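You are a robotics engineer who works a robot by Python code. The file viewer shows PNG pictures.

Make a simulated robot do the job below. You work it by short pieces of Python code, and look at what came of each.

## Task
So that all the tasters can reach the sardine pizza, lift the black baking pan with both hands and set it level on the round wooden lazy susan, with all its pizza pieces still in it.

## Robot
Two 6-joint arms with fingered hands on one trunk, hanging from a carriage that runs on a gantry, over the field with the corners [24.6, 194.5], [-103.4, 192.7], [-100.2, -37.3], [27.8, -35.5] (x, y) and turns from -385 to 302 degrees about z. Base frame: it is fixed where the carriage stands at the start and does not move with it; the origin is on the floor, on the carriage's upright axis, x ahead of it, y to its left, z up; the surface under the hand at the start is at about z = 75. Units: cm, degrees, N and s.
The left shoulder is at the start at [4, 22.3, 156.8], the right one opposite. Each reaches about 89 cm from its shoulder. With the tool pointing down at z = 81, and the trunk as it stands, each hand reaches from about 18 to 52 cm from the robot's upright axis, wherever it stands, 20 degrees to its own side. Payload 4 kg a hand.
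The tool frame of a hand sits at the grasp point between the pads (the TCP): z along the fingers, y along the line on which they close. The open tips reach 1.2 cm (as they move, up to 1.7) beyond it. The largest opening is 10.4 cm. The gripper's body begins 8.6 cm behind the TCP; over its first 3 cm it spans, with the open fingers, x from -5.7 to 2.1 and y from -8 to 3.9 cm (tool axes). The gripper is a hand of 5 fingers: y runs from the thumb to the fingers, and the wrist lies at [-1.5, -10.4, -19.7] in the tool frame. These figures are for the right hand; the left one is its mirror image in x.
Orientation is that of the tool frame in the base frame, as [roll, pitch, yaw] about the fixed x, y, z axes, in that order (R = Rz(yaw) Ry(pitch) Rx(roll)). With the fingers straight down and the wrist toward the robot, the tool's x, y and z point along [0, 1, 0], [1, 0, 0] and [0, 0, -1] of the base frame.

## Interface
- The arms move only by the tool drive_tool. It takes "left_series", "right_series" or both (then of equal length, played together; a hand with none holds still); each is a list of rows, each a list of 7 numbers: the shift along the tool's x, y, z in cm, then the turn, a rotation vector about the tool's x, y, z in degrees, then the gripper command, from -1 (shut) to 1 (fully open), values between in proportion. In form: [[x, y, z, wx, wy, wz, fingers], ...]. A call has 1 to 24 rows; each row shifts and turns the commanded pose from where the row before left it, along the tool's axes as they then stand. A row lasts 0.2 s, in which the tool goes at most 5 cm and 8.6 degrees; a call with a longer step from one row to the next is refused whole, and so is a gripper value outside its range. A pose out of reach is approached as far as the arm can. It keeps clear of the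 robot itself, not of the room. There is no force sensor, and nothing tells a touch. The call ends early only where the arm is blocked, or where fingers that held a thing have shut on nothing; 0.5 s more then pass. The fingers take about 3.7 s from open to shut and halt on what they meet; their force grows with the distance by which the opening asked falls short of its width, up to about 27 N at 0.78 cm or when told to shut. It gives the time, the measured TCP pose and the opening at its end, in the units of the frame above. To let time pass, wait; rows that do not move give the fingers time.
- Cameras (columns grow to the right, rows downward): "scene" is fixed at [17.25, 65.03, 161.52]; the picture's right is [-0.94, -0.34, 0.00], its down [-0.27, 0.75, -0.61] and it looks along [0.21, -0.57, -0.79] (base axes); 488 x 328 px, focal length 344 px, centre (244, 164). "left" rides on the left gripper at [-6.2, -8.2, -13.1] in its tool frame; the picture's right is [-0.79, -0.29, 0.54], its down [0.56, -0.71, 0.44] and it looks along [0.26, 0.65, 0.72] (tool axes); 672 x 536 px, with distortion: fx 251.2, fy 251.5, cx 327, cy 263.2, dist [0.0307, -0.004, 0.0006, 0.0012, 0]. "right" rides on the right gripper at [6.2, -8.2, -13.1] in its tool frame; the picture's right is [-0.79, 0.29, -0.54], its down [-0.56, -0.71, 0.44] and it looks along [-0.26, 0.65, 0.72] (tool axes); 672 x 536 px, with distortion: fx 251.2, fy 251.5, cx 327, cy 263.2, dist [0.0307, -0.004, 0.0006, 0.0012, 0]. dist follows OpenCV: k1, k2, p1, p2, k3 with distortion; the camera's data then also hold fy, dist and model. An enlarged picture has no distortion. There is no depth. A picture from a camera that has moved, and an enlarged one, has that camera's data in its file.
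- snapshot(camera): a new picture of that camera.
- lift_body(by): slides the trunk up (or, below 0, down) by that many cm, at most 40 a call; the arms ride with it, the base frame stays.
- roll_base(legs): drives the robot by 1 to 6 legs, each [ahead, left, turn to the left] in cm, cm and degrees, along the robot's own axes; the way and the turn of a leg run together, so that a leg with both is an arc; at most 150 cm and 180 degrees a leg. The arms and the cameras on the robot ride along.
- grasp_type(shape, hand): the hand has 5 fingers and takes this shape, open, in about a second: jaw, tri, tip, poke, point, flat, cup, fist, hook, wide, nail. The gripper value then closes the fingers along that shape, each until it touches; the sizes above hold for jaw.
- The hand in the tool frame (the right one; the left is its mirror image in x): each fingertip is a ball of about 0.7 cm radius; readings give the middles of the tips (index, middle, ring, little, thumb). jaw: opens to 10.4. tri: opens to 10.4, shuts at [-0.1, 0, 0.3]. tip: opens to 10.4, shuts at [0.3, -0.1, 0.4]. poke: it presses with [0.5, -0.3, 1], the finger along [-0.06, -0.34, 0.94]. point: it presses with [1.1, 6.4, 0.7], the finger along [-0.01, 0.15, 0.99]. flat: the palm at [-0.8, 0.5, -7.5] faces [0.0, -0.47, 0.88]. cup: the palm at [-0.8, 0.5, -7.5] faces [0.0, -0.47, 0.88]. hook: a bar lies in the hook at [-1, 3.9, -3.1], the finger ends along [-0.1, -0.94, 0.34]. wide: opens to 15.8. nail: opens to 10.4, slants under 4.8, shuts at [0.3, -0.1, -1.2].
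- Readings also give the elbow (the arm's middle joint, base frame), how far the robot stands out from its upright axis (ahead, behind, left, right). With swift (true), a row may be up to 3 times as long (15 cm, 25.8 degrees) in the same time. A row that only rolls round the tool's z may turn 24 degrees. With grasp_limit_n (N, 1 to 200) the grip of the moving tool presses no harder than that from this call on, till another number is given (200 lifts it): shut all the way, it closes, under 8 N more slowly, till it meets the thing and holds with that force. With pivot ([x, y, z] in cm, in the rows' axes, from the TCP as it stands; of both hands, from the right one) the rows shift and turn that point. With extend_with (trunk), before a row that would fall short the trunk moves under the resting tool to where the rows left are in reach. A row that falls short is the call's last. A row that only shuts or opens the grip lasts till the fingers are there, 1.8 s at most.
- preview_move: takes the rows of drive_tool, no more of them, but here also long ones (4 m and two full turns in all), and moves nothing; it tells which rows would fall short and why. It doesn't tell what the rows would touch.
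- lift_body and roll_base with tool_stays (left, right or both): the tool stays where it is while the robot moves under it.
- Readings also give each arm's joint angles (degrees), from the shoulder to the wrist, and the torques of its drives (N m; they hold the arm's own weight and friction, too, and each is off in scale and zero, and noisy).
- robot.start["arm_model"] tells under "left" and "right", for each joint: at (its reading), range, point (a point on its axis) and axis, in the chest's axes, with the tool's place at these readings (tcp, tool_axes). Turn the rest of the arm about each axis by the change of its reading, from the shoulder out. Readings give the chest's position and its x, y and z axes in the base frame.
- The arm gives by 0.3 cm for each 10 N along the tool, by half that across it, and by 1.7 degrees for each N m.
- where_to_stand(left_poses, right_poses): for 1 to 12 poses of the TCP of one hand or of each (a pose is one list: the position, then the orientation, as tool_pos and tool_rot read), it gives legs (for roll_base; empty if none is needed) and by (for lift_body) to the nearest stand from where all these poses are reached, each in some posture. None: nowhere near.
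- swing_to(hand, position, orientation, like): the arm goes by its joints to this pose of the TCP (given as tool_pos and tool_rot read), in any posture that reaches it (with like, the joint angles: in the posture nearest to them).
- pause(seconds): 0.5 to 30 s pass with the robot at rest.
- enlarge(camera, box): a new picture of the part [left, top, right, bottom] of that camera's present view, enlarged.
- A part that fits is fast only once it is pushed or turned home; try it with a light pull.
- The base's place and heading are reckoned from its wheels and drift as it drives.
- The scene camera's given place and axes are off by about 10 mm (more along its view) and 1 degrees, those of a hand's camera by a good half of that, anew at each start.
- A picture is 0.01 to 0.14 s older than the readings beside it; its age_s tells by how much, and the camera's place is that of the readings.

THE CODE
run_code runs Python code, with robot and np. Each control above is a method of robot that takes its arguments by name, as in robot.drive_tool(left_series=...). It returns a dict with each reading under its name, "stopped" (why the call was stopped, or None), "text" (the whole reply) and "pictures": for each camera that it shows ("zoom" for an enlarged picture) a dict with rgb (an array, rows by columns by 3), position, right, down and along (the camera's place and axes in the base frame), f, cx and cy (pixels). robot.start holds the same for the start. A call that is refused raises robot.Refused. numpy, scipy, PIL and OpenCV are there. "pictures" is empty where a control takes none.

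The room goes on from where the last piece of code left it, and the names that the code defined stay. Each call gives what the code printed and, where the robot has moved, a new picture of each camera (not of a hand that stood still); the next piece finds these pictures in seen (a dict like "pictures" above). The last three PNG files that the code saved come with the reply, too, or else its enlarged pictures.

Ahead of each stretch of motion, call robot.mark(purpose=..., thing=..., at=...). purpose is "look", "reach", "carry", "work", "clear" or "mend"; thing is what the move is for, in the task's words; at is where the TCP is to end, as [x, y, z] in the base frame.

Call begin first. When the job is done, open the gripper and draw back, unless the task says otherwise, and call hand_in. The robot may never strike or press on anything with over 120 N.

Request:
begin()

```text
The code runs in /workdir/runs/start0.
time: 0.0
left_tool_pos: [49.88, 32.76, 98.58]
left_tool_rot: [-179.9, -0.1, 90.0]
left_width: 10.35
left_shape: jaw
left_fingertips: [[-1.15, 5.8, 0.3], [0.99, 5.91, 0.48], [3.09, 5.88, -0.06], [5.48, 5.52, -1.79], [0.03, -5.95, 0.23]]
left_joint angles: [3.1, 8.2, 0.0, 83.7, 8.9, -49.9, -1.2]
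left_joint torques: [10.76, 2.31, -0.49, 6.46, -0.73, 0.43, 0.1]
left_elbow: [8.84, 27.38, 123.18]
right_tool_pos: [60.69, -13.68, 97.0]
right_tool_rot: [-179.9, 0.0, 90.0]
right_width: 10.37
right_shape: jaw
right_fingertips: [[1.02, 5.8, 0.3], [-1.02, 5.92, 0.48], [-3.18, 5.89, -0.02], [-5.58, 5.45, -1.79], [0.06, -5.9, 0.25]]
right_joint angles: [24.8, -13.2, 0.0, 47.2, -21.8, -36.7, 15.0]
right_joint torques: [15.14, -4.93, -0.13, 7.78, -0.83, 0.64, 0.02]
right_elbow: [20.67, -14.62, 127.68]
trunk travel left (down, up): [-74.1, 5.9]
robot x, y, heading: [0.02, 0.1, -0.3]
stands out: [68.3, 9.4, 39.1, 29.0]
chest position: [0.04, 0.04, 156.82]
chest axes: [[1.0, 0.0, 0.0], [0.0, 1.0, 0.0], [0.0, 0.0, 1.0]]
at 0 s; pictures: scene, right, left
```

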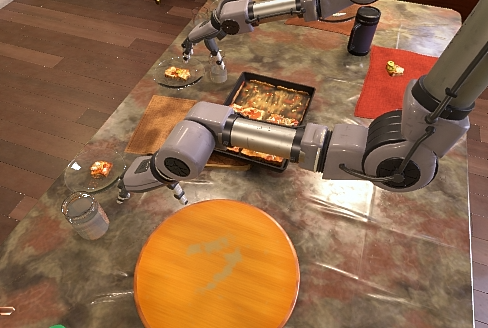

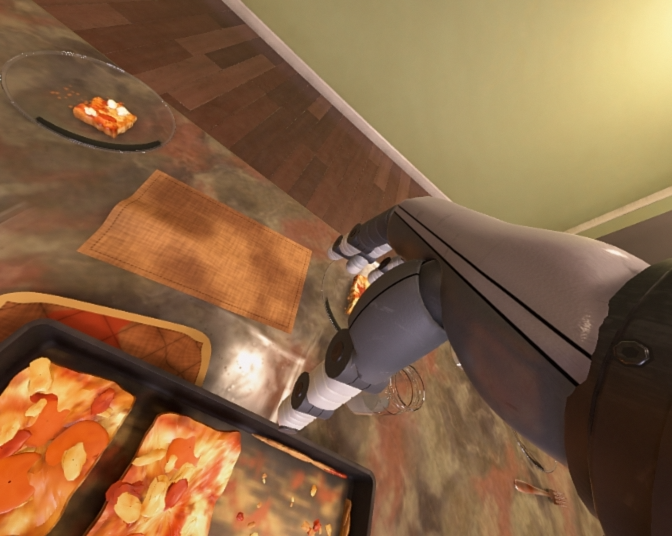

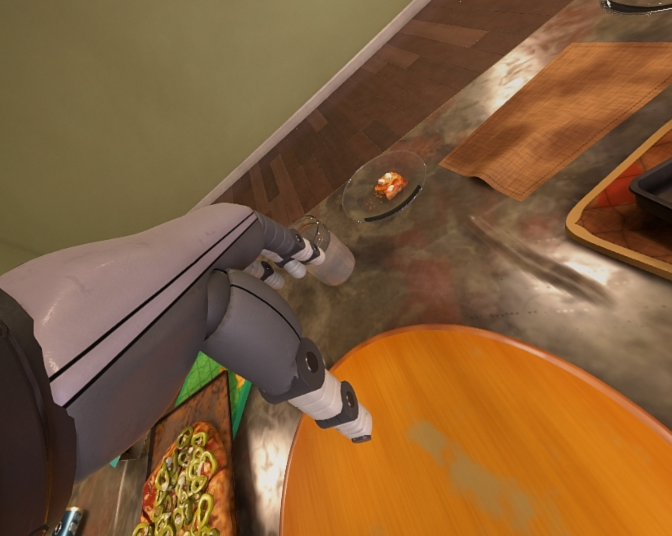

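```python
from PIL import Image
import cv2, json
S=robot.start
print(S.keys())
for k,v in S['pictures'].items():
    print(k,{a:(b if a!='rgb' else b.shape) for a,b in v.items()})
print(S['arm_model'])
r=robot.enlarge(camera='scene',box=[190,50,340,190])
z1=r['pictures']['zoom']; print({a:(b if a!='rgb' else b.shape) for a,b in z1.items()})
r=robot.enlarge(camera='scene',box=[110,170,330,328])
z2=r['pictures']['zoom']
r=robot.enlarge(camera='scene',box=[0,0,488,328])
z0=r['pictures']['zoom']
```

```text
dict_keys(['stopped', 'text', 'time', 'left_tool_pos', 'left_tool_rot', 'left_width', 'left_shape', 'left_fingertips', 'left_joint angles', 'left_joint torques', 'left_elbow', 'right_tool_pos', 'right_tool_rot', 'right_width', 'right_shape', 'right_fingertips', 'right_joint angles', 'right_joint torques', 'right_elbow', 'trunk travel left (down, up)', 'robot x, y, heading', 'stands out', 'chest position', 'chest axes', 'pictures', 'arm_model'])
scene {'position': array([ 17.25,  65.03, 161.52]), 'right': array([-0.9398, -0.3417,  0.    ]), 'down': array([-0.2714,  0.7464, -0.6077]), 'along': array([ 0.2076, -0.5711, -0.7942]), 'f': 343.7, 'cx': 244.0, 'cy': 164.0, 'age_s': 0.02, 'rgb': (328, 488, 3)}
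right {'position': array([ 52.44,  -7.64, 110.18]), 'right': array([ 0.2901, -0.7878,  0.5433]), 'down': array([-0.7043, -0.5601, -0.4361]), 'along': array([ 0.6479, -0.2562, -0.7174]), 'f': 251.2, 'cx': 327.0, 'cy': 263.2, 'fy': 251.5, 'dist': array([ 0.0307, -0.004 ,  0.0006,  0.0012,  0.    ]), 'model': 'radial', 'age_s': 0.031, 'rgb': (536, 672, 3)}
left {'position': array([ 41.68,  26.65, 111.58]), 'right': array([-0.2889, -0.7889, -0.5423]), 'down': array([-0.7051,  0.5585, -0.437 ]), 'along': array([ 0.6476,  0.2561, -0.7176]), 'f': 251.2, 'cx': 327.0, 'cy': 263.2, 'fy': 251.5, 'dist': array([ 0.0307, -0.004 ,  0.0006,  0.0012,  0.    ]), 'model': 'radial', 'age_s': 0.029, 'rgb': (536, 672, 3)}
{'left': {'at': [3.12, 8.2, 0.0, 83.68, 8.91, -49.87, -1.17], 'range': [[-66.0, 170.0], [-23.0, 147.0], [0.0, 0.0], [2.0, 144.0], [-164.0, 164.0], [-115.0, 115.0], [-172.0, 172.0]], 'point': [[4.0, 15.23, 0.0], [4.0, 22.3, 0.0], [4.56, 23.77, -10.2], [8.88, 27.21, -33.84], [18.57, 27.79, -37.38], [39.44, 34.38, -38.6], [42.75, 34.38, -42.99]], 'axis': [[0.0, -1.0, 0.0], [0.9985, 0.0, 0.0545], [0.0, 0.0, 0.0], [0.0078, -0.9898, -0.1425], [-0.9984, -0.0157, 0.0547], [0.0164, -0.9998, 0.0123], [-0.6019, 0.0, 0.7986]], 'slides': [False, False, False, False, False, False, False], 'tcp': [49.89, 32.88, -58.33], 'tool_axes': [[-0.0001, 1.0, -0.0001], [1.0, 0.0001, 0.0001], [0.0001, -0.0001, -1.0]]}, 'right': {'at': [24.83, -13.16, 0.0, 47.19, -21.83, -36.72, 14.97], 'range': [[-66.0, 170.0], [-23.0, 147.0], [0.0, 0.0], [2.0, 144.0], [-164.0, 164.0], [-115.0, 115.0], [-172.0, 172.0]], 'point': [[4.0, -15.24, 0.0], [4.0, -22.3, 0.0], [8.22, -19.95, -9.12], [20.82, -14.46, -29.14], [29.19, -12.43, -34.85], [50.3, -15.22, -40.03], [53.61, -15.22, -44.42]], 'axis': [[0.0, -1.0, 0.0], [-0.9075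, 0.0, -0.42], [0.0, 0.0, 0.0], [0.0956, -0.9737, -0.2067], [0.9437, 0.1548, -0.2925], [0.2066, -0.966, 0.1553], [0.6018, 0.0003, -0.7987]], 'slides': [False, False, False, False, False, False, False], 'tcp': [60.74, -13.71, -59.75], 'tool_axes': [[-0.0002, 1.0, 0.0002], [1.0, 0.0002, 0.0], [0.0, 0.0002, -1.0]]}}
{'position': array([ 17.25,  65.03, 161.52]), 'right': array([-0.9398, -0.3417,  0.    ]), 'down': array([-0.2714,  0.7464, -0.6077]), 'along': array([ 0.2076, -0.5711, -0.7942]), 'f': 805.1, 'cx': 194.8, 'cy': 267.1, 'age_s': 0.02, 'rgb': (328, 488, 3)}
at 0 s; pictures: 002_zoom.png, 003_zoom.png, 004_zoom.png
```

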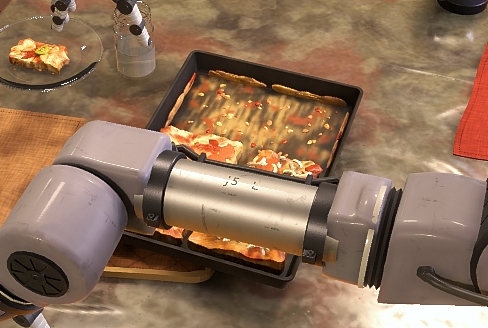

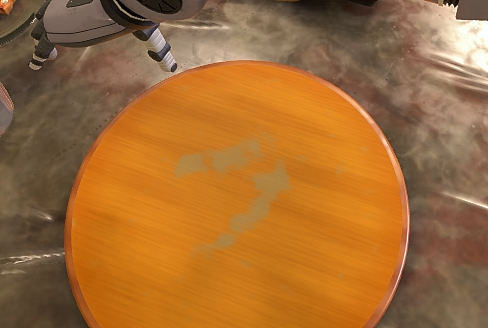

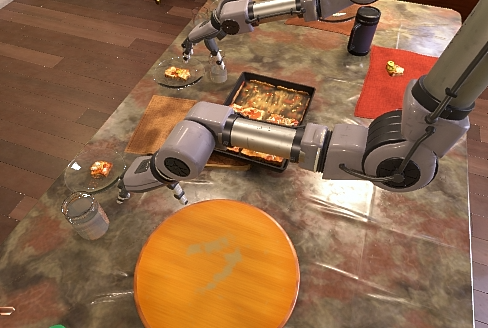

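```python
from scipy.spatial.transform import Rotation as Rot
def camR(c):
    R=np.array([c['right'],c['down'],c['along']],float)
    return R
def proj(c,P):
    P=np.atleast_2d(np.array(P,float))
    q=(P-c['position'])@camR(c).T
    x=q[:,0]/q[:,2]; y=q[:,1]/q[:,2]
    if 'dist' in c and c['dist'] is not None:
        k1,k2,p1,p2,k3=c['dist']; r2=x*x+y*y
        rad=1+k1*r2+k2*r2**2+k3*r2**3
        x,y=x*rad+2*p1*x*y+p2*(r2+2*x*x), y*rad+p1*(r2+2*y*y)+2*p2*x*y
    return np.c_[c['f']*x+c['cx'], c.get('fy',c['f'])*y+c['cy']]
def ray(c,uv):
    K=np.array([[c['f'],0,c['cx']],[0,c.get('fy',c['f']),c['cy']],[0,0,1]],float)
    d=np.array(c['dist'],float) if 'dist' in c and c['dist'] is not None else np.zeros(5)
    p=cv2.undistortPoints(np.array(uv,float).reshape(1,1,2),K,d).ravel()
    v=camR(c).T@np.array([p[0],p[1],1.]); return v/np.linalg.norm(v)
def onz(c,uv,z):
    v=ray(c,uv); return c['position']+v*(z-c['position'][2])/v[2]
def tri(*obs):
    A=np.zeros((3,3));b=np.zeros(3)
    for c,uv in obs:
        v=ray(c,uv);M=np.eye(3)-np.outer(v,v);A+=M;b+=M@c['position']
    p=np.linalg.solve(A,b)
    return p,[float(np.linalg.norm(np.cross(p-c['position'],ray(c,uv)))) for c,uv in obs]
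def ortho(c,z,xr,yr,s=10):
    # picture: up=+x, left=+y
    xs=np.arange(xr[1],xr[0],-1/s); ys=np.arange(yr[1],yr[0],-1/s)
    X,Y=np.meshgrid(xs,ys,indexing='ij')
    P=np.c_[X.ravel(),Y.ravel(),np.full(X.size,z)]
    uv=proj(c,P)
    q=(P-c['position'])@camR(c).T
    bad=(q[:,2]<=0)|(np.hypot(q[:,0],q[:,1])/np.abs(q[:,2])>2.0)
    uv[bad]=-10
    im=cv2.remap(c['rgb'],uv[:,0].reshape(X.shape).astype('f4'),uv[:,1].reshape(X.shape).astype('f4'),cv2.INTER_CUBIC)
    im=np.ascontiguousarray(im)
    for x in range(int(np.ceil(xr[0]/10))*10,int(xr[1]),10):
        r=int((xr[1]-x)*s); cv2.line(im,(0,r),(im.shape[1],r),(0,255,255),1); cv2.putText(im,f'x{x}',(2,r-2),0,0.45,(255,255,255),1)
    for y in range(int(np.ceil(yr[0]/10))*10,int(yr[1]),10):
        r=int((yr[1]-y)*s); cv2.line(im,(r,0),(r,im.shape[0]),(0,255,255),1); cv2.putText(im,f'y{y}',(r+2,12),0,0.45,(255,255,255),1)
    return im
def save(im,n,k=1):
    if k!=1: im=cv2.resize(im,None,fx=k,fy=k,interpolation=cv2.INTER_CUBIC)
    Image.fromarray(im).save(n)
P0=S['pictures']
for k in P0:
    save(ortho(P0[k],78,(0,100),(-45,75),8),f'o_{k}.png')
```

```text
at 0 s; pictures: o_scene.png, o_right.png, o_left.png
```

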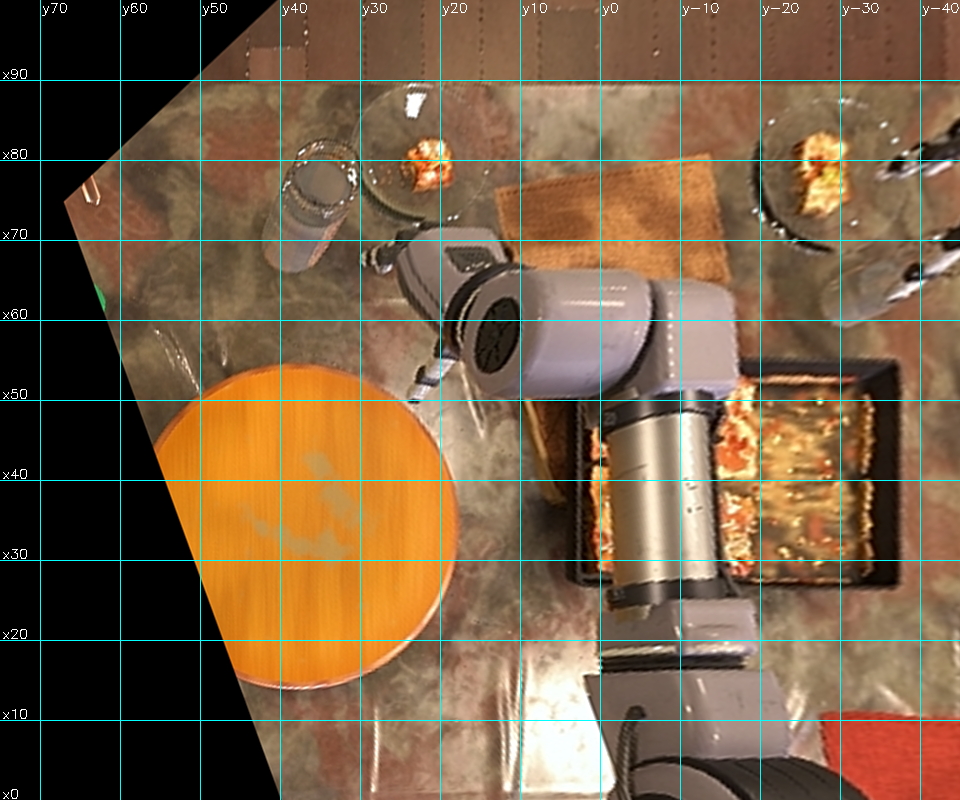

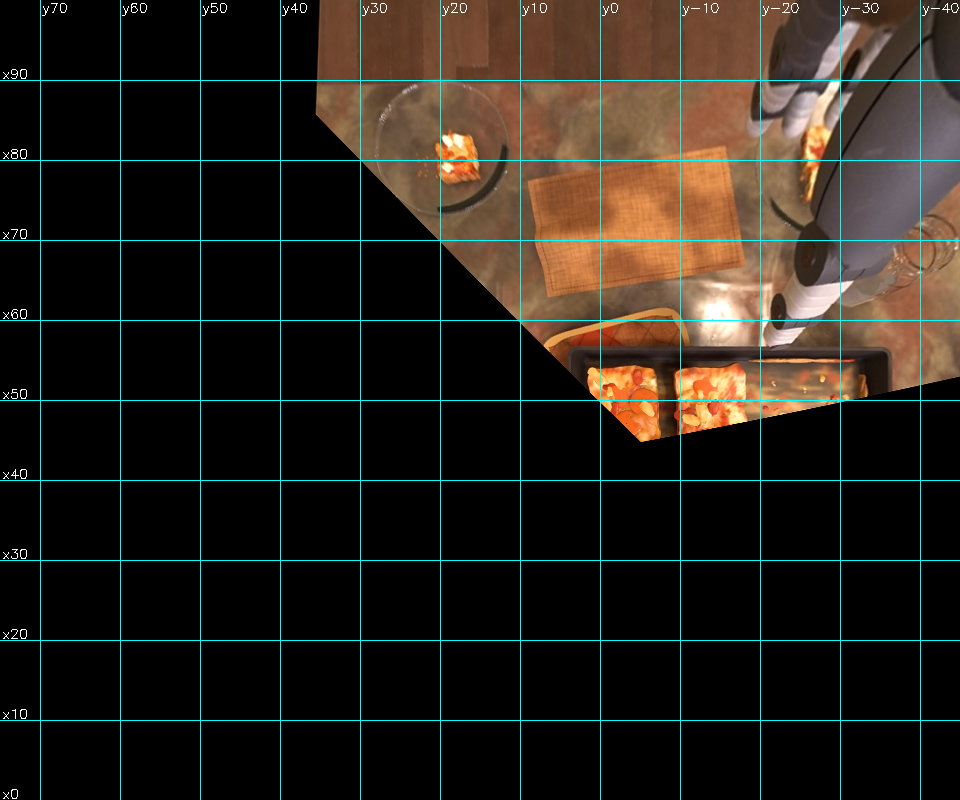

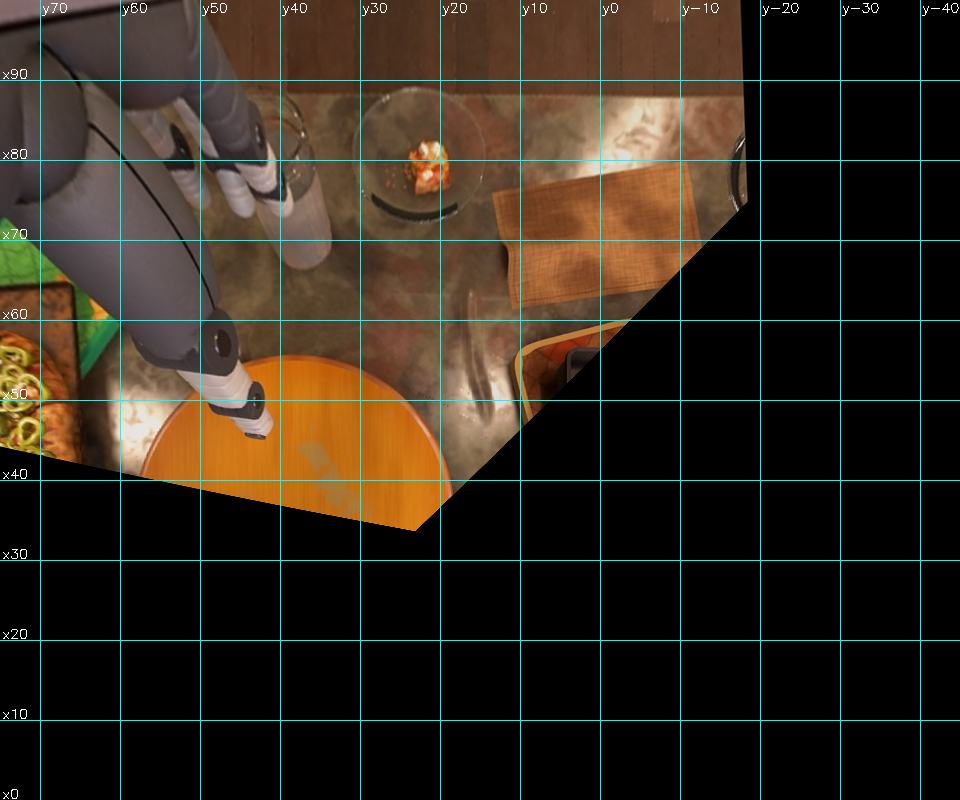

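```python
def enl(cam,box,name=None,k=1):
    r=robot.enlarge(camera=cam,box=box); c=r['pictures']['zoom']
    if name: save(c['rgb'],name,k)
    return c
zA=enl('right',[0,270,150,390],'zA.png')
zB=enl('right',[270,416,420,536],'zB.png')
zC=enl('left',[552,140,672,260],'zC.png')
```

```text
at 0 s; pictures: zA.png, zB.png, zC.png
```

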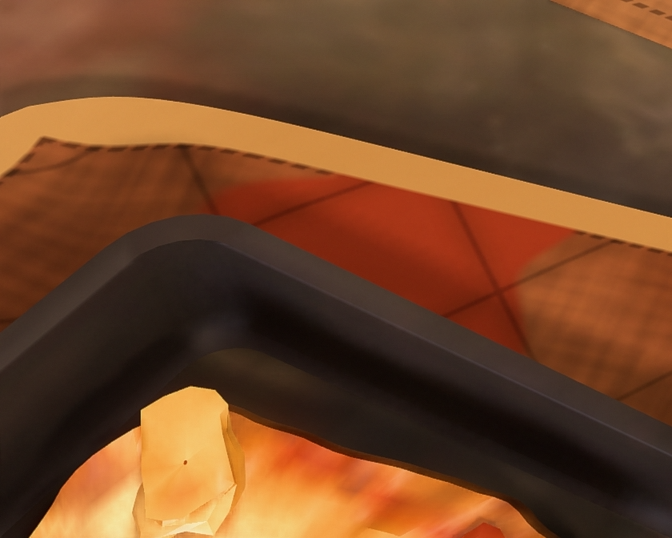

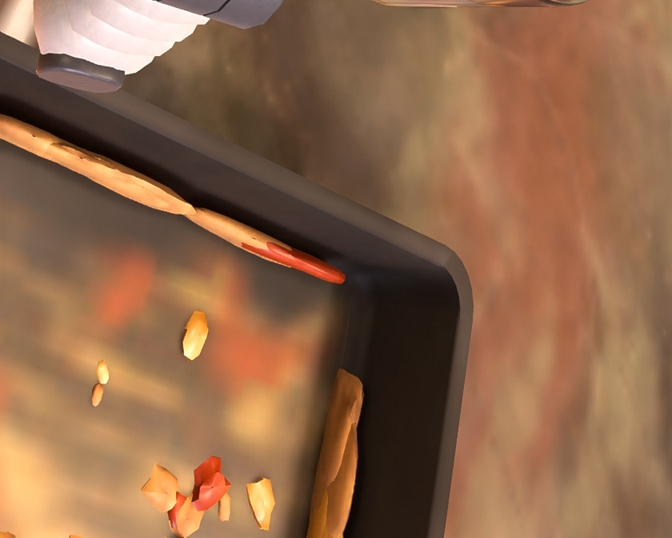

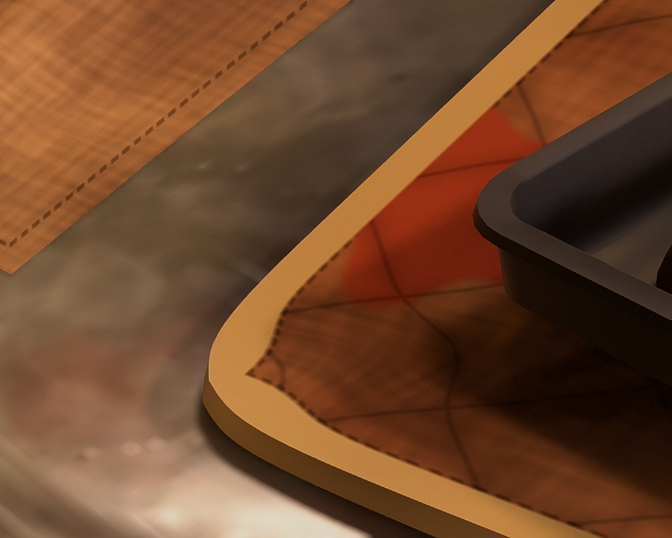

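```python
zD=enl('scene',[228,60,322,123],'zD.png',2)
zE=enl('scene',[200,125,305,185],'zE.png',2)
zF=enl('scene',[150,25,240,95],'zF.png',2)
```

```text
at 0 s; pictures: zD.png, zE.png, zF.png
```

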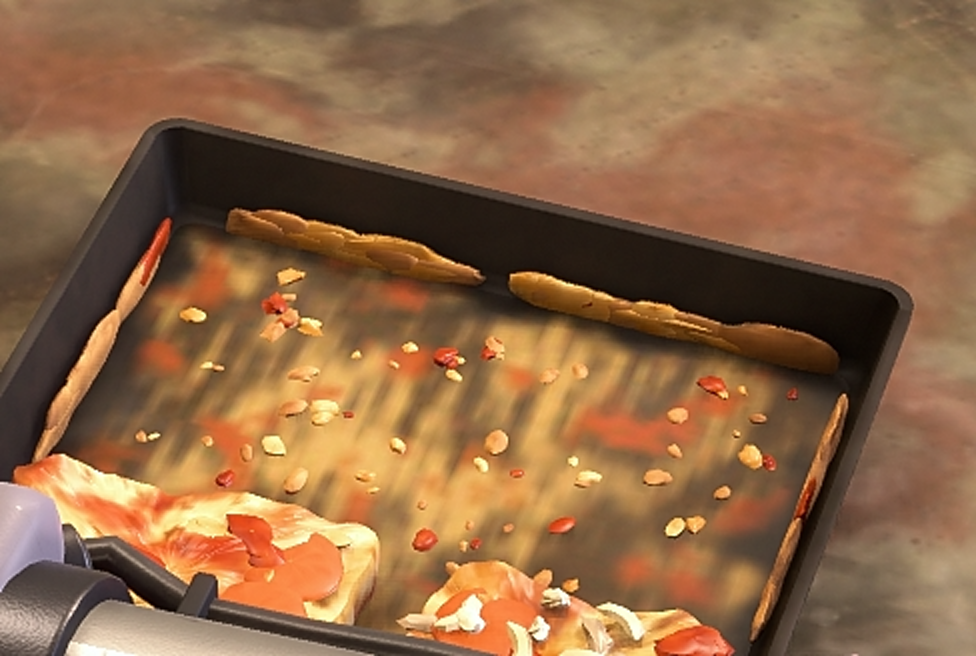

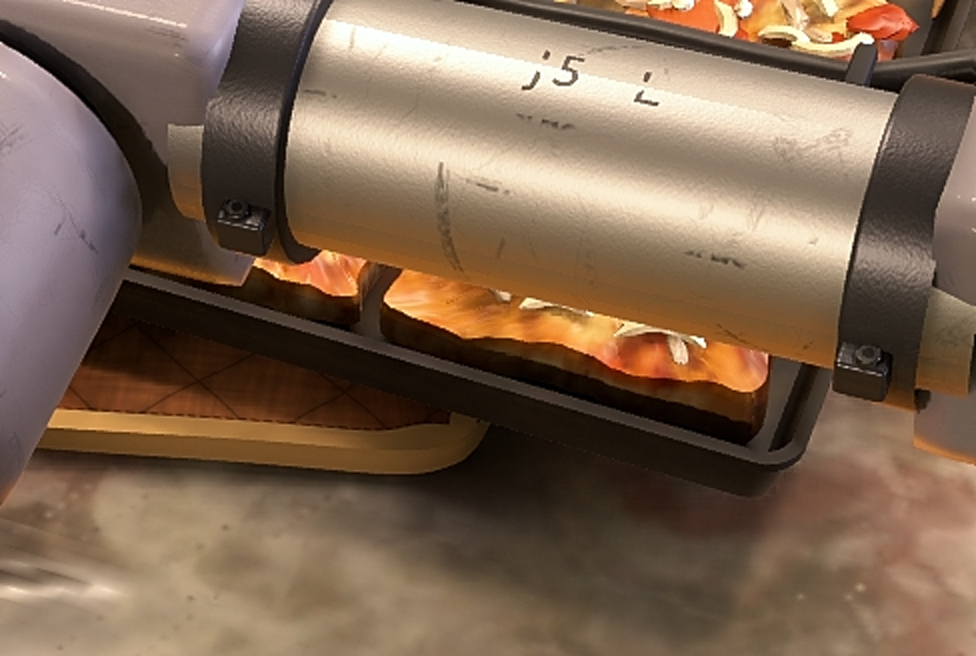

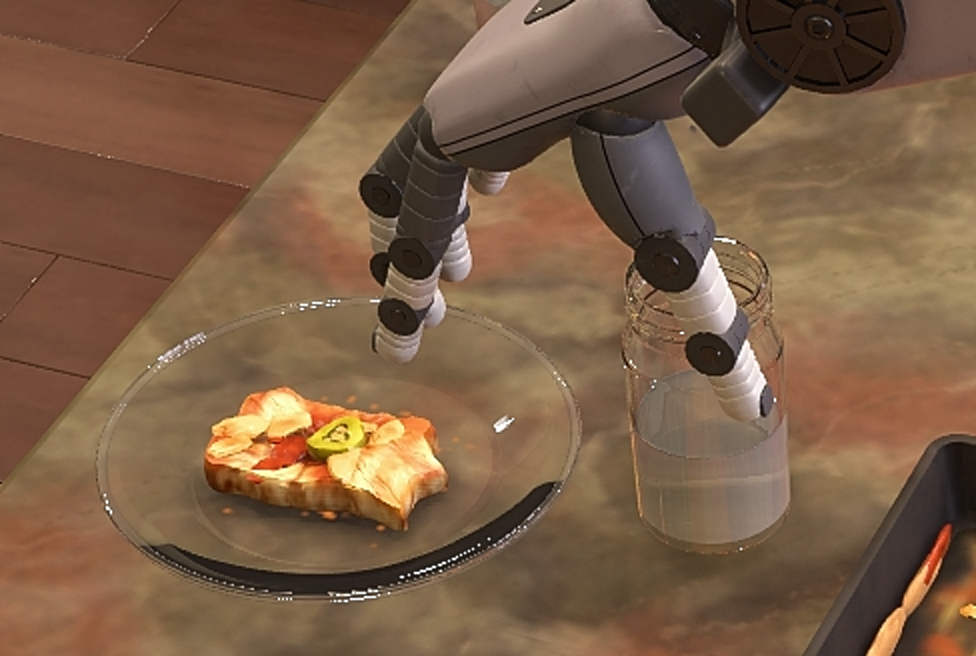

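```python
h=lambda u,v:((u+0.5)/2-0.5,(v+0.5)/2-0.5)
np.set_printoptions(precision=2,suppress=True)
pts={'corner+x-y':[(zB,(462,260)),(zD,h(160,122))],
'redtip':[(zB,(345,279)),(zD,h(167,219))],
'crumb1':[(zB,(195,335)),(zD,h(193,315))],
'crumb2':[(zB,(261,503)),(zD,h(290,276))],
'crust':[(zB,(341,370)),(zD,h(232,210))],
'corner+x+y':[(zA,(185,215)),(zC,(478,199))],
'innercorner+x+y':[(zA,(188,239)),(zC,(513,197))],
'stitch':[(zA,(43,139)),(zC,(248,374))],
'cloth':[(zC,(12,273)),(P0['right'],(78,250))],
'cloth2':[(P0['left'],(439,163)),(P0['right'],(157,170)),(P0['scene'],(124,153))],
'cloth3':[(P0['left'],(572,43)),(P0['right'],(311,250)),(P0['scene'],(153,96))],
}
for k,o in pts.items(): print(k,*tri(*o))
def toolR(rot): return Rot.from_euler('xyz',rot,degrees=True).as_matrix()
for s in ['left','right']:
    T=np.array(S[s+'_fingertips'])@toolR(S[s+'_tool_rot']).T+S[s+'_tool_pos']
    print(s,T,proj(zF,T)*2, proj(P0['scene'],T))
zG=enl('scene',[105,150,205,220],'zG.png',2)
zH=enl('left',[270,300,672,536],'zH.png')
zI=enl('right',[0,300,290,536],'zI.png')
```

```text
corner+x-y [ 56.29 -39.23  75.29] [0.9946240499336051, 0.9946240499336078]
redtip [ 54.76 -35.93  73.75] [0.8865709734689163, 0.8865709734688997]
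crumb1 [ 52.1  -31.28  73.61] [0.9273752171742583, 0.9273752171742473]
crumb2 [ 49.45 -35.12  73.07] [0.8521269714555458, 0.8521269714555368]
crust [ 52.55 -36.45  74.12] [1.1691336162544141, 1.1691336162544328]
corner+x+y [56.4   3.67 77.95] [0.07635790871247194, 0.07635790871245632]
innercorner+x+y [56.04  3.29 77.95] [0.10293425869531812, 0.10293425869531035]
stitch [57.    7.95 74.3 ] [0.07866694900162413, 0.07866694900160956]
cloth [64.55  8.67 72.9 ] [0.18273251178815902, 0.18273251178813524]
cloth2 [79.9  11.18 73.74] [0.5090793807828724, 0.5922897984671674, 0.8452166150966152]
cloth3 [ 84.4  -16.15  74.05] [0.7794441864387616, 0.7900909042666684, 0.9860888385954878]
left [[ 55.68  31.61  98.27]
 [ 55.79  33.75  98.09]
 [ 55.76  35.85  98.64]
 [ 55.4   38.24 100.37]
 [ 43.93  32.79  98.36]] [[ -81.77 1430.27]
 [-131.32 1502.8 ]
 [-184.76 1560.91]
 [-250.69 1608.02]
 [ 336.33 1610.16]] [[134.19 177.62]
 [128.9  185.37]
 [123.2  191.57]
 [116.16 196.59]
 [178.81 196.82]]
right [[ 66.49 -12.66  96.69]
 [ 66.61 -14.7   96.51]
 [ 66.58 -16.86  97.01]
 [ 66.14 -19.26  98.78]
 [ 54.79 -13.62  96.76]] [[348.23 332.46]
 [373.19 301.15]
 [400.37 252.06]
 [436.39 168.95]
 [687.28 389.13]] [[180.08  60.47]
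 [182.74  57.13]
 [185.64  51.89]
 [189.49  43.02]
 [216.26  66.52]]
at 0 s; pictures: zG.png, zH.png, zI.png
```

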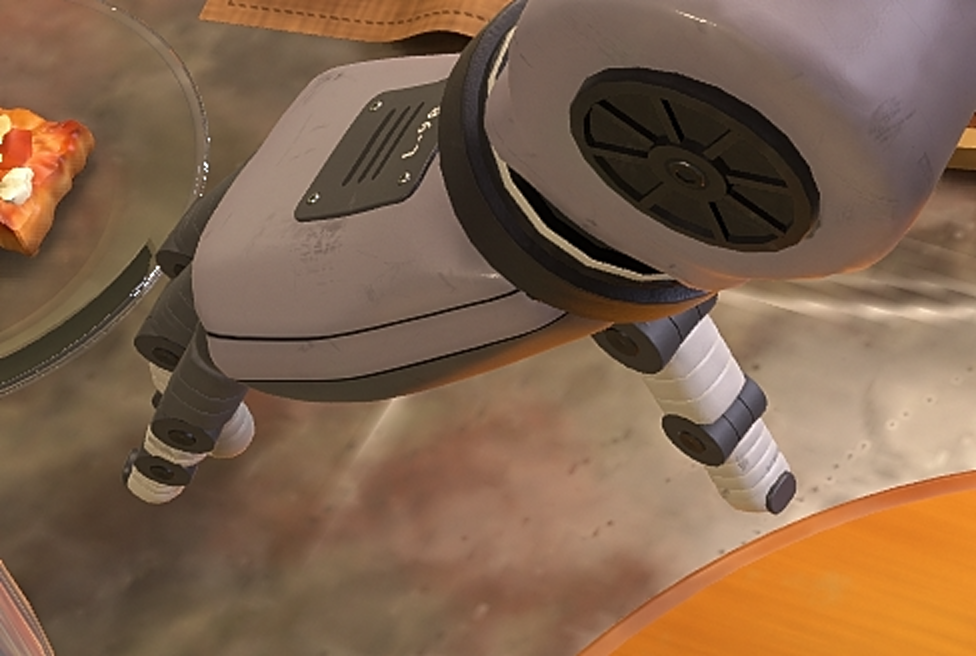

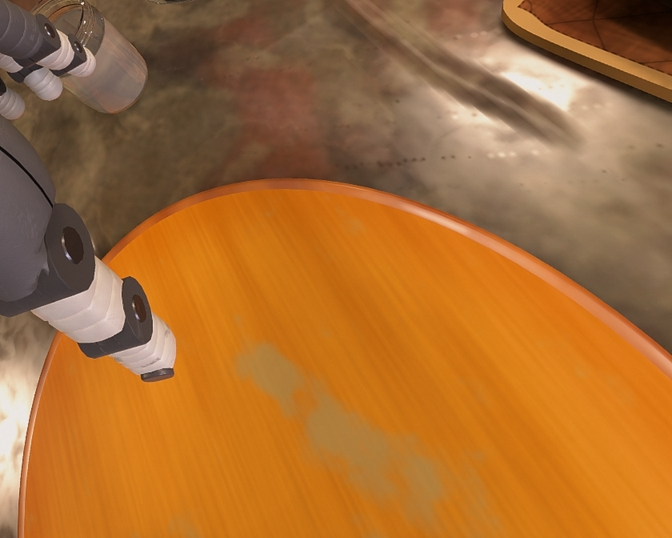

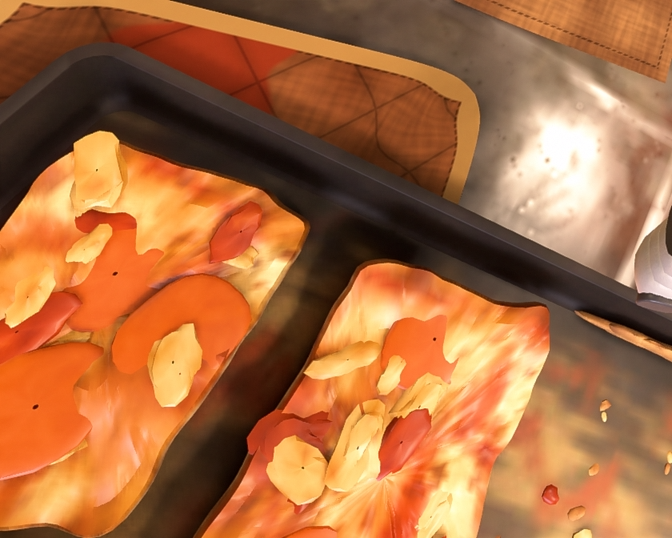

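```python
zJ=enl('right',[60,150,400,450],'zJ.png',1.5)
zK=enl('left',[420,20,672,220],'zK.png',1.5)
zL=enl('scene',[80,85,210,185],'zL.png',2)
```

```text
at 0 s; pictures: zJ.png, zK.png, zL.png
```

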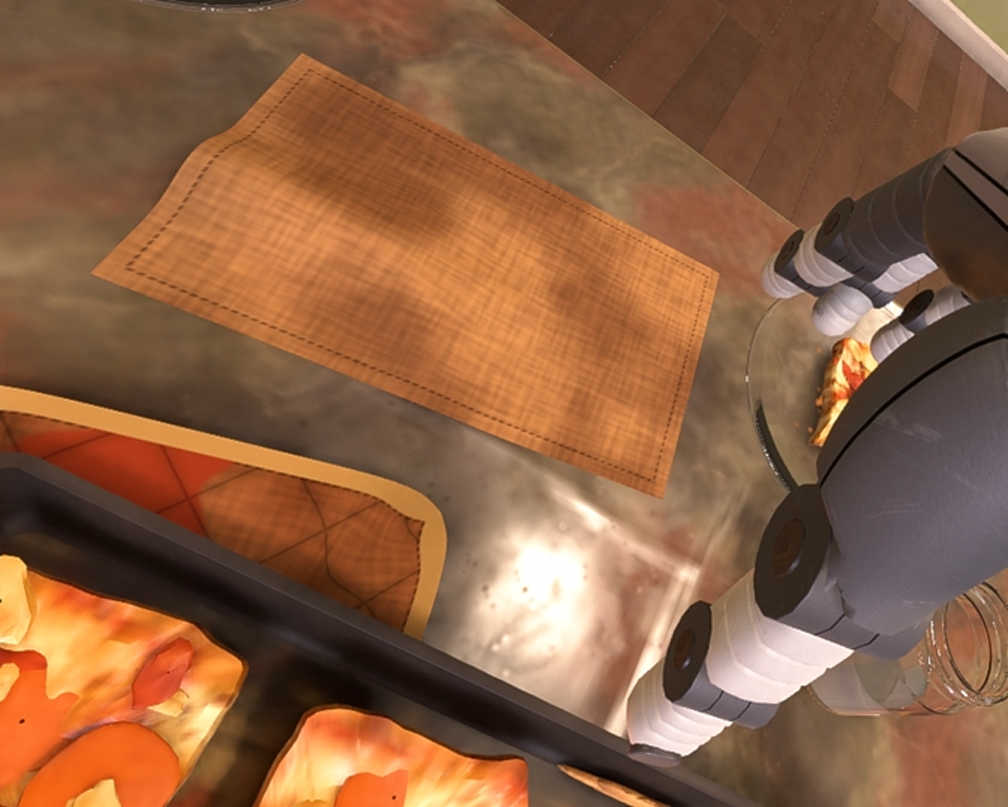

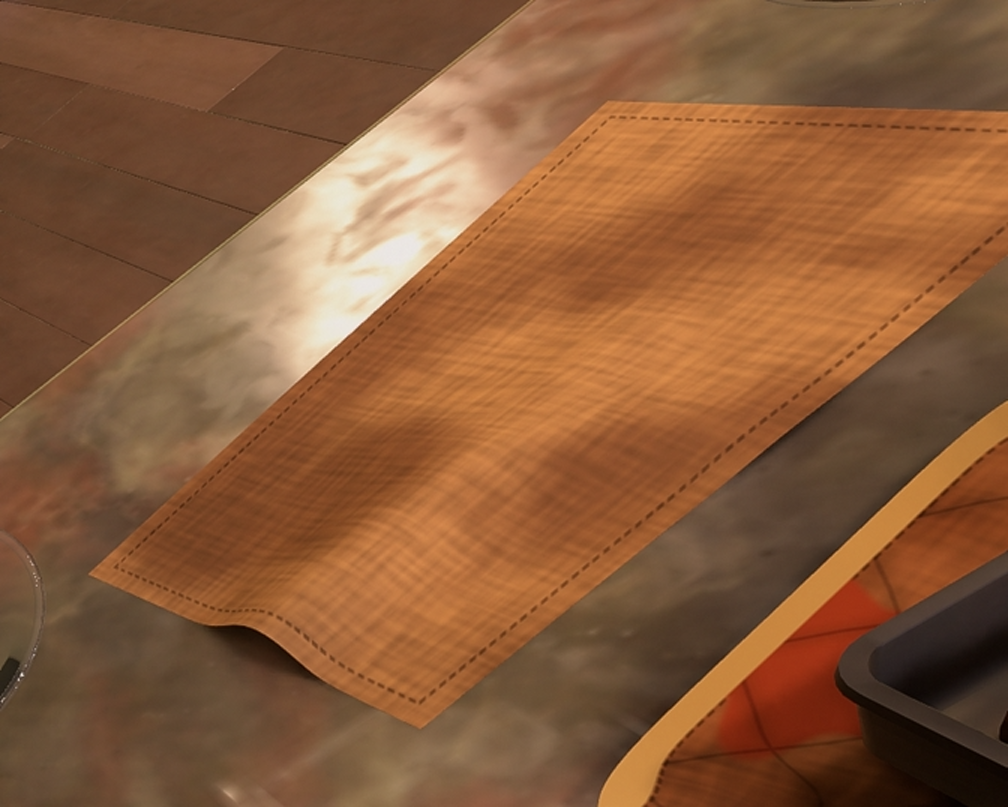

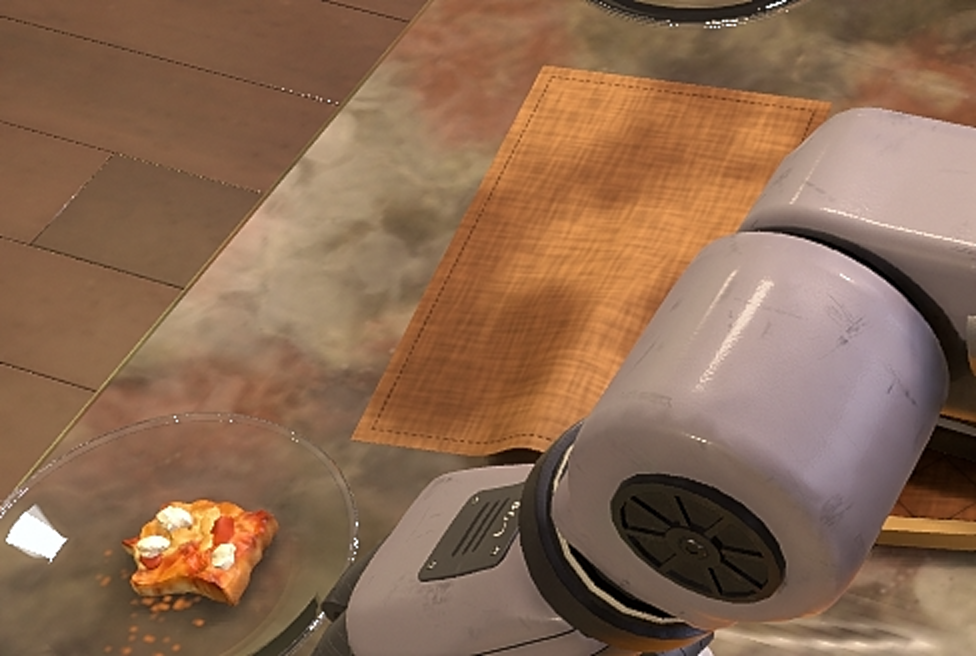

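```python
zM=enl('right',[230,220,430,450],'zM.png',1.5)
zN=enl('left',[220,220,420,450],'zN.png',1.5)
zO=enl('scene',[170,220,270,300],'zO.png',2)
```

```text
at 0 s; pictures: zM.png, zN.png, zO.png
```

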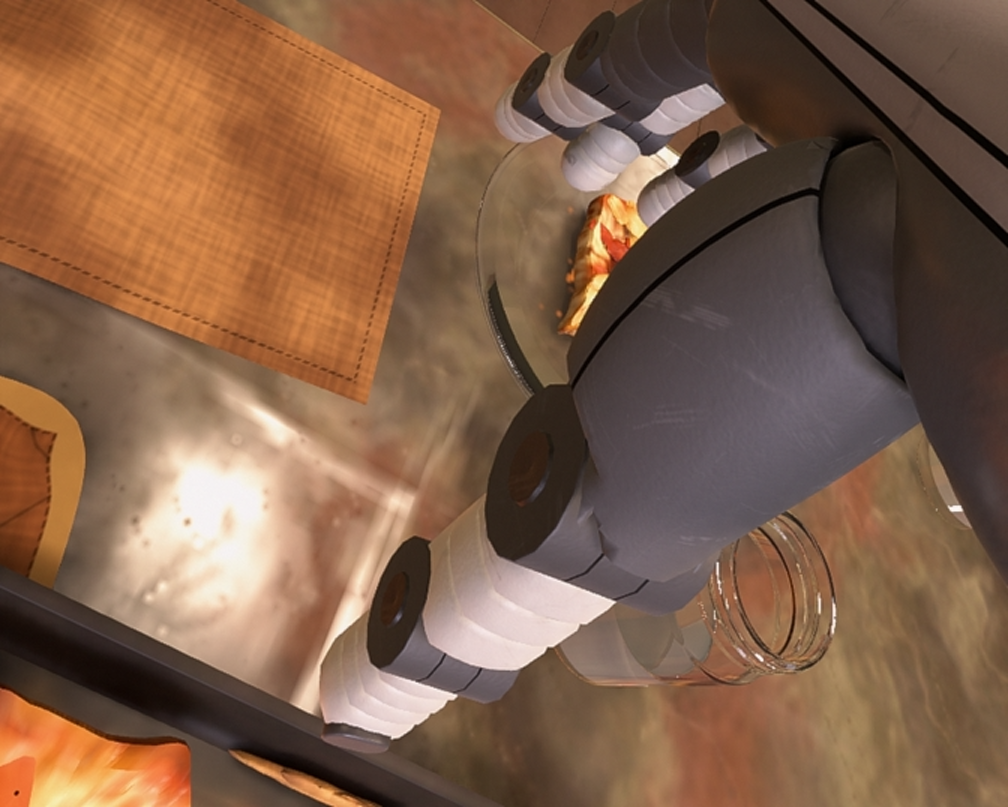

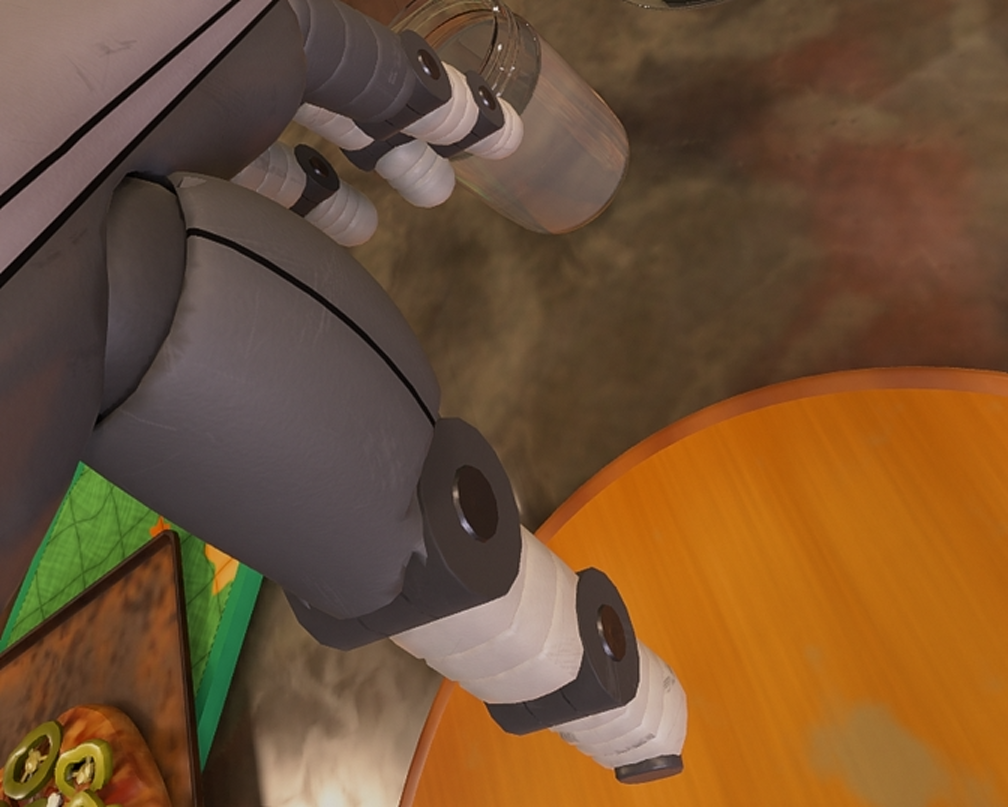

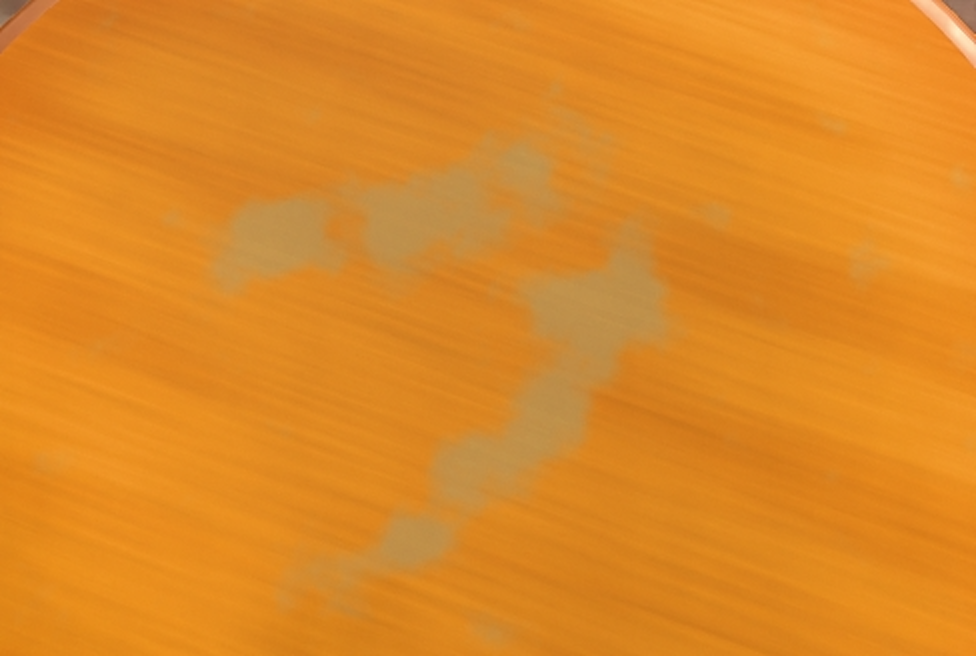

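```python
from scipy.optimize import least_squares
g=lambda u,v:((u+0.5)/1.5-0.5,(v+0.5)/1.5-0.5)
def tag(c,n): c['name']=n; return c
for c in [zA,zB,zI,zJ,zM,P0['right']]: tag(c,'right')
for c in [zC,zH,zK,zN,P0['left']]: tag(c,'left')
for c in [z0,z1,z2,zD,zE,zF,zG,zL,zO,P0['scene']]: tag(c,'scene')
def tips(S,s): return np.array(S[s+'_fingertips'])@toolR(S[s+'_tool_rot']).T+S[s+'_tool_pos']
TL=tips(S,'left');TR=tips(S,'right')
known=[(TR[0],zF,h(397,343)),(TR[1],zF,h(427,309)),(TR[2],zF,h(454,263)),(TR[3],zF,h(488,177)),(TR[4],zF,h(745,401)),
(TL[4],zG,h(757,487)),(TL[3],zG,h(155,477)),(TL[2],zG,h(228,432)),
(TR[0],zM,g(523,116)),(TR[1],zM,g(589,164)),(TR[4],zM,g(362,700)),
(TL[0],zN,g(497,133)),(TL[1],zN,g(428,181)),(TL[2],zN,g(352,220)),(TL[4],zN,g(645,727))]
for P,c,uv in known: print(c['name'],proj(c,P)[0]-uv, c['f'])
pts={'corner+x-y':[(zB,(462,260)),(zD,h(160,122))],
'redtip':[(zB,(345,279)),(zD,h(167,219))],
'crumb1':[(zB,(195,335)),(zD,h(193,315))],
'crumb2':[(zB,(261,503)),(zD,h(290,276))],
'corner+x+y':[(zA,(185,215)),(zC,(478,199))],
'stitch':[(zA,(43,139)),(zC,(248,374))],
'cloth1':[(zK,g(422,728)),(zJ,g(91,273))],
'cloth2':[(zK,g(89,574)),(zJ,g(302,53)),(zL,h(352,439))],
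'cloth3':[(zK,g(606,101)),(zJ,g(719,273)),(zL,h(544,66))],
'cloth4':[(zJ,g(662,499)),(zL,h(831,102))],
'stain':[(zH,(305,400)),(zO,h(345,225))],
'stain2':[(zH,(356,226)),(zO,h(108,22))],
'stain3':[(zN,g(815,660)),(zO,h(172,219))],
}
```

```text
scene [-24.13  -5.02] 1610.3
scene [-26.65  -3.67] 1610.3
scene [-26.56  -5.22] 1610.3
scene [-25.55  -3.78] 1610.3
scene [-28.61  -5.68] 1610.3
scene [-22.68 -23.87] 1610.3
scene [-15.19 -19.94] 1610.3
scene [-18.73 -21.  ] 1610.3
right [  1.53 -10.71] 595.9
right [ 1.04 -8.88] 595.9
right [-1.16 -9.78] 595.9
left [ -0.69 -24.63] 595.7
left [ -0.79 -20.74] 595.7
left [ -5.42 -19.32] 595.7
left [  2.49 -19.51] 595.7
at 0 s; pictures: none, as the robot has not moved
```

```python
names=['scene','left','right']
CAL={n:np.zeros(6) for n in names}
def fix(c,cal=None,name=None):
    cal=cal or CAL
    p=cal[name or c['name']]
    # errors given in the axes of the unzoomed camera
    R=camR(c); U,_,Vt=np.linalg.svd(R); R=U@Vt
    R0=c.get('R0',R)
    dR=Rot.from_rotvec(R0.T@np.radians(p[3:])).as_matrix()
    d=dict(c); d['position']=c['position']+R0.T@p[:3]
    Rn=(dR@R.T).T; d['right'],d['down'],d['along']=Rn
    return d
print(zA['along'],P0['right']['along'],zA['cx'],zA['cy'])
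keys=list(pts)
def res(x):
    cal={n:x[6*i:6*i+6] for i,n in enumerate(names)}
    X=x[18:].reshape(-1,3); r=[]
    r+=list(cal['scene']/[1,1,1.5,1,1,1])+list(cal['left']/0.55)+list(cal['right']/0.55)
    for P,c,uv in known:
        f=fix(c,cal); d=np.linalg.norm(P-f['position'])
        r+=list((proj(f,P)[0]-uv)/c['f']*d/0.12)
    for k,P in zip(keys,X):
        for c,uv in pts[k]:
            f=fix(c,cal); d=np.linalg.norm(P-f['position'])
            r+=list((proj(f,P)[0]-uv)/c['f']*d/(0.25 if 'corner' in k or 'stain' in k else 0.08))
    zc=[X[keys.index(f'cloth{i}')][2] for i in (1,2,3,4)]
    r+=list((np.array(zc)-np.mean(zc))/0.1)
    return np.array(r)
x0=np.r_[np.zeros(18),np.concatenate([tri(*pts[k])[0] for k in keys])]
sol=least_squares(res,x0,loss='soft_l1')
cov=np.linalg.inv(sol.jac.T@sol.jac); sd=np.sqrt(np.diag(cov))
print(sol.cost, np.abs(sol.fun).max())
for i,n in enumerate(names): CAL[n]=sol.x[6*i:6*i+6]; print(n,CAL[n],sd[6*i:6*i+6])
for k,P,s in zip(keys,sol.x[18:].reshape(-1,3),sd[18:].reshape(-1,3)): print(k,P,s)
```

```text
[ 0.65 -0.26 -0.72] [ 0.65 -0.26 -0.72] 1454.0 -29.1
25.688299249982332 19.019655114700317
scene [-0.22 -1.19  1.64 -0.19 -0.85 -0.31] [0.43 0.38 0.38 0.23 0.26 0.19]
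left [-0.05 -0.69 -0.53  0.23  0.1  -0.26] [0.12 0.14 0.16 0.29 0.27 0.18]
right [ 0.05 -0.37 -0.38  0.   -0.08 -0.12] [0.12 0.13 0.17 0.27 0.27 0.2 ]
corner+x-y [ 56.46 -34.95  79.29] [0.31 1.03 1.04]
redtip [ 55.16 -32.64  77.18] [0.18 0.41 0.46]
crumb1 [ 52.78 -28.79  76.48] [0.16 0.31 0.4 ]
crumb2 [ 50.23 -31.93  76.5 ] [0.16 0.34 0.41]
corner+x+y [56.28  3.53 79.58] [0.16 0.16 0.31]
stitch [56.87  7.7  76.  ] [0.16 0.14 0.28]
cloth1 [64.06  8.43 74.75] [0.18 0.13 0.29]
cloth2 [80.22 11.26 74.79] [0.26 0.12 0.29]
cloth3 [ 85.11 -16.22  74.78] [0.3  0.21 0.31]
cloth4 [ 68.43 -19.09  74.79] [0.2  0.21 0.3 ]
stain [41.52 33.7  78.75] [0.19 0.19 0.55]
stain2 [50.   25.55 71.84] [0.33 0.3  0.91]
stain3 [46.49 35.38 78.84] [0.21 0.19 0.55]
at 0 s; pictures: none, as the robot has not moved
```

```python
pts.pop('stain2'); keys=list(pts)
def res2(x):
    X=x[18:].reshape(-1,3)
    return np.r_[res(x),(X[keys.index('cloth1')][2]-75.1)/0.4]
x0=np.r_[np.zeros(18),np.concatenate([tri(*pts[k])[0] for k in keys])]
sol=least_squares(res2,x0,loss='soft_l1')
print(sol.cost, np.abs(sol.fun).max())
for i,n in enumerate(names): CAL[n]=sol.x[6*i:6*i+6]; print(n,CAL[n])
for k,P in zip(keys,sol.x[18:].reshape(-1,3)): print(k,P)
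# rim outer edge points: (camera, uv, side)
E=[(zD,h(200,120),'-y'),(zD,h(550,202),'-y'),(zD,h(885,278),'-y'),
(zD,h(140,140),'+x'),(zD,h(5,366),'+x'),(zD,h(911,312),'-x'),(zD,h(796,645),'-x'),
(zE,h(808,440),'-x'),(zE,h(828,385),'-x'),(zE,h(750,463),'+y'),(zE,h(450,374),'+y'),(zE,h(140,282),'+y'),
(zB,(440,241),'+x'),(zB,(130,91),'+x'),(zB,(472,310),'-y'),(zB,(447,530),'-y'),
(zA,(260,226),'+x'),(zA,(660,420),'+x'),(zA,(110,246),'+y'),(zA,(5,331),'+y'),
(zC,(510,166),'+x'),(zC,(665,74),'+x'),(zC,(510,238),'+y'),(zC,(665,326),'+y')]
def panR(p): return Rot.from_euler('xyz',p[3:6],degrees=True).as_matrix()
def panres(p,E=E):
    R=panR(p);r=[]
    for c,uv,s in E:
        f=fix(c);v=ray(f,uv);o=f['position']
        ax=0 if s[1]=='x' else 1; sg=1 if s[0]=='+' else -1
        q=p[:3]+R[:,ax]*sg*p[6+ax]/2; d=R[:,1-ax]
        n=np.cross(v,d);n/=np.linalg.norm(n); r.append(n@(o-q))
    return np.array(r)
sp=least_squares(lambda p:np.r_[panres(p),p[3:5]*0.02],[42,-16,79,0,0,0,29,39]); print(sp.x,sp.fun)
PAN=sp.x
for sx in (1,-1):
    for sy in (1,-1): print(sx,sy,PAN[:3]+panR(PAN)@[sx*PAN[6]/2,sy*PAN[7]/2,0])
for k in P0:
    save(ortho(fix(P0[k]),79.2,(5,85),(-45,75),8),f'o_{k}.png')
```

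```text
7.3919337076376275 1.3121281016614987
scene [-0.24 -1.1   1.74 -0.13 -0.86 -0.27]
left [-0.07 -0.72 -0.57  0.16  0.15 -0.34]
right [ 0.06 -0.35 -0.42  0.06 -0.09 -0.13]
corner+x-y [ 56.47 -34.92  79.33]
redtip [ 55.17 -32.61  77.22]
crumb1 [ 52.78 -28.76  76.52]
crumb2 [ 50.24 -31.91  76.53]
corner+x+y [56.25  3.53 79.69]
stitch [56.83  7.68 76.11]
cloth1 [64.02  8.42 74.87]
cloth2 [80.16 11.27 74.89]
cloth3 [ 85.05 -16.17  74.89]
cloth4 [ 68.4  -19.04  74.89]
stain [41.49 33.67 78.76]
stain3 [46.48 35.35 78.84]
[ 42.52 -15.72  79.63   0.2    0.23   0.06  28.21  39.35] [ 0.07 -0.01 -0.01 -0.02 -0.04  0.11 -0.2   0.04  0.06 -0.03  0.05  0.14
  0.01  0.03 -0.07  0.02  0.03 -0.    0.   -0.01 -0.03 -0.    0.01 -0.16
  0.    0.  ]
1 1 [56.6   3.97 79.64]
1 -1 [ 56.64 -35.38  79.5 ]
-1 1 [28.4   3.94 79.75]
-1 -1 [ 28.43 -35.41  79.62]
at 0 s; pictures: o_scene.png, o_right.png, o_left.png
```

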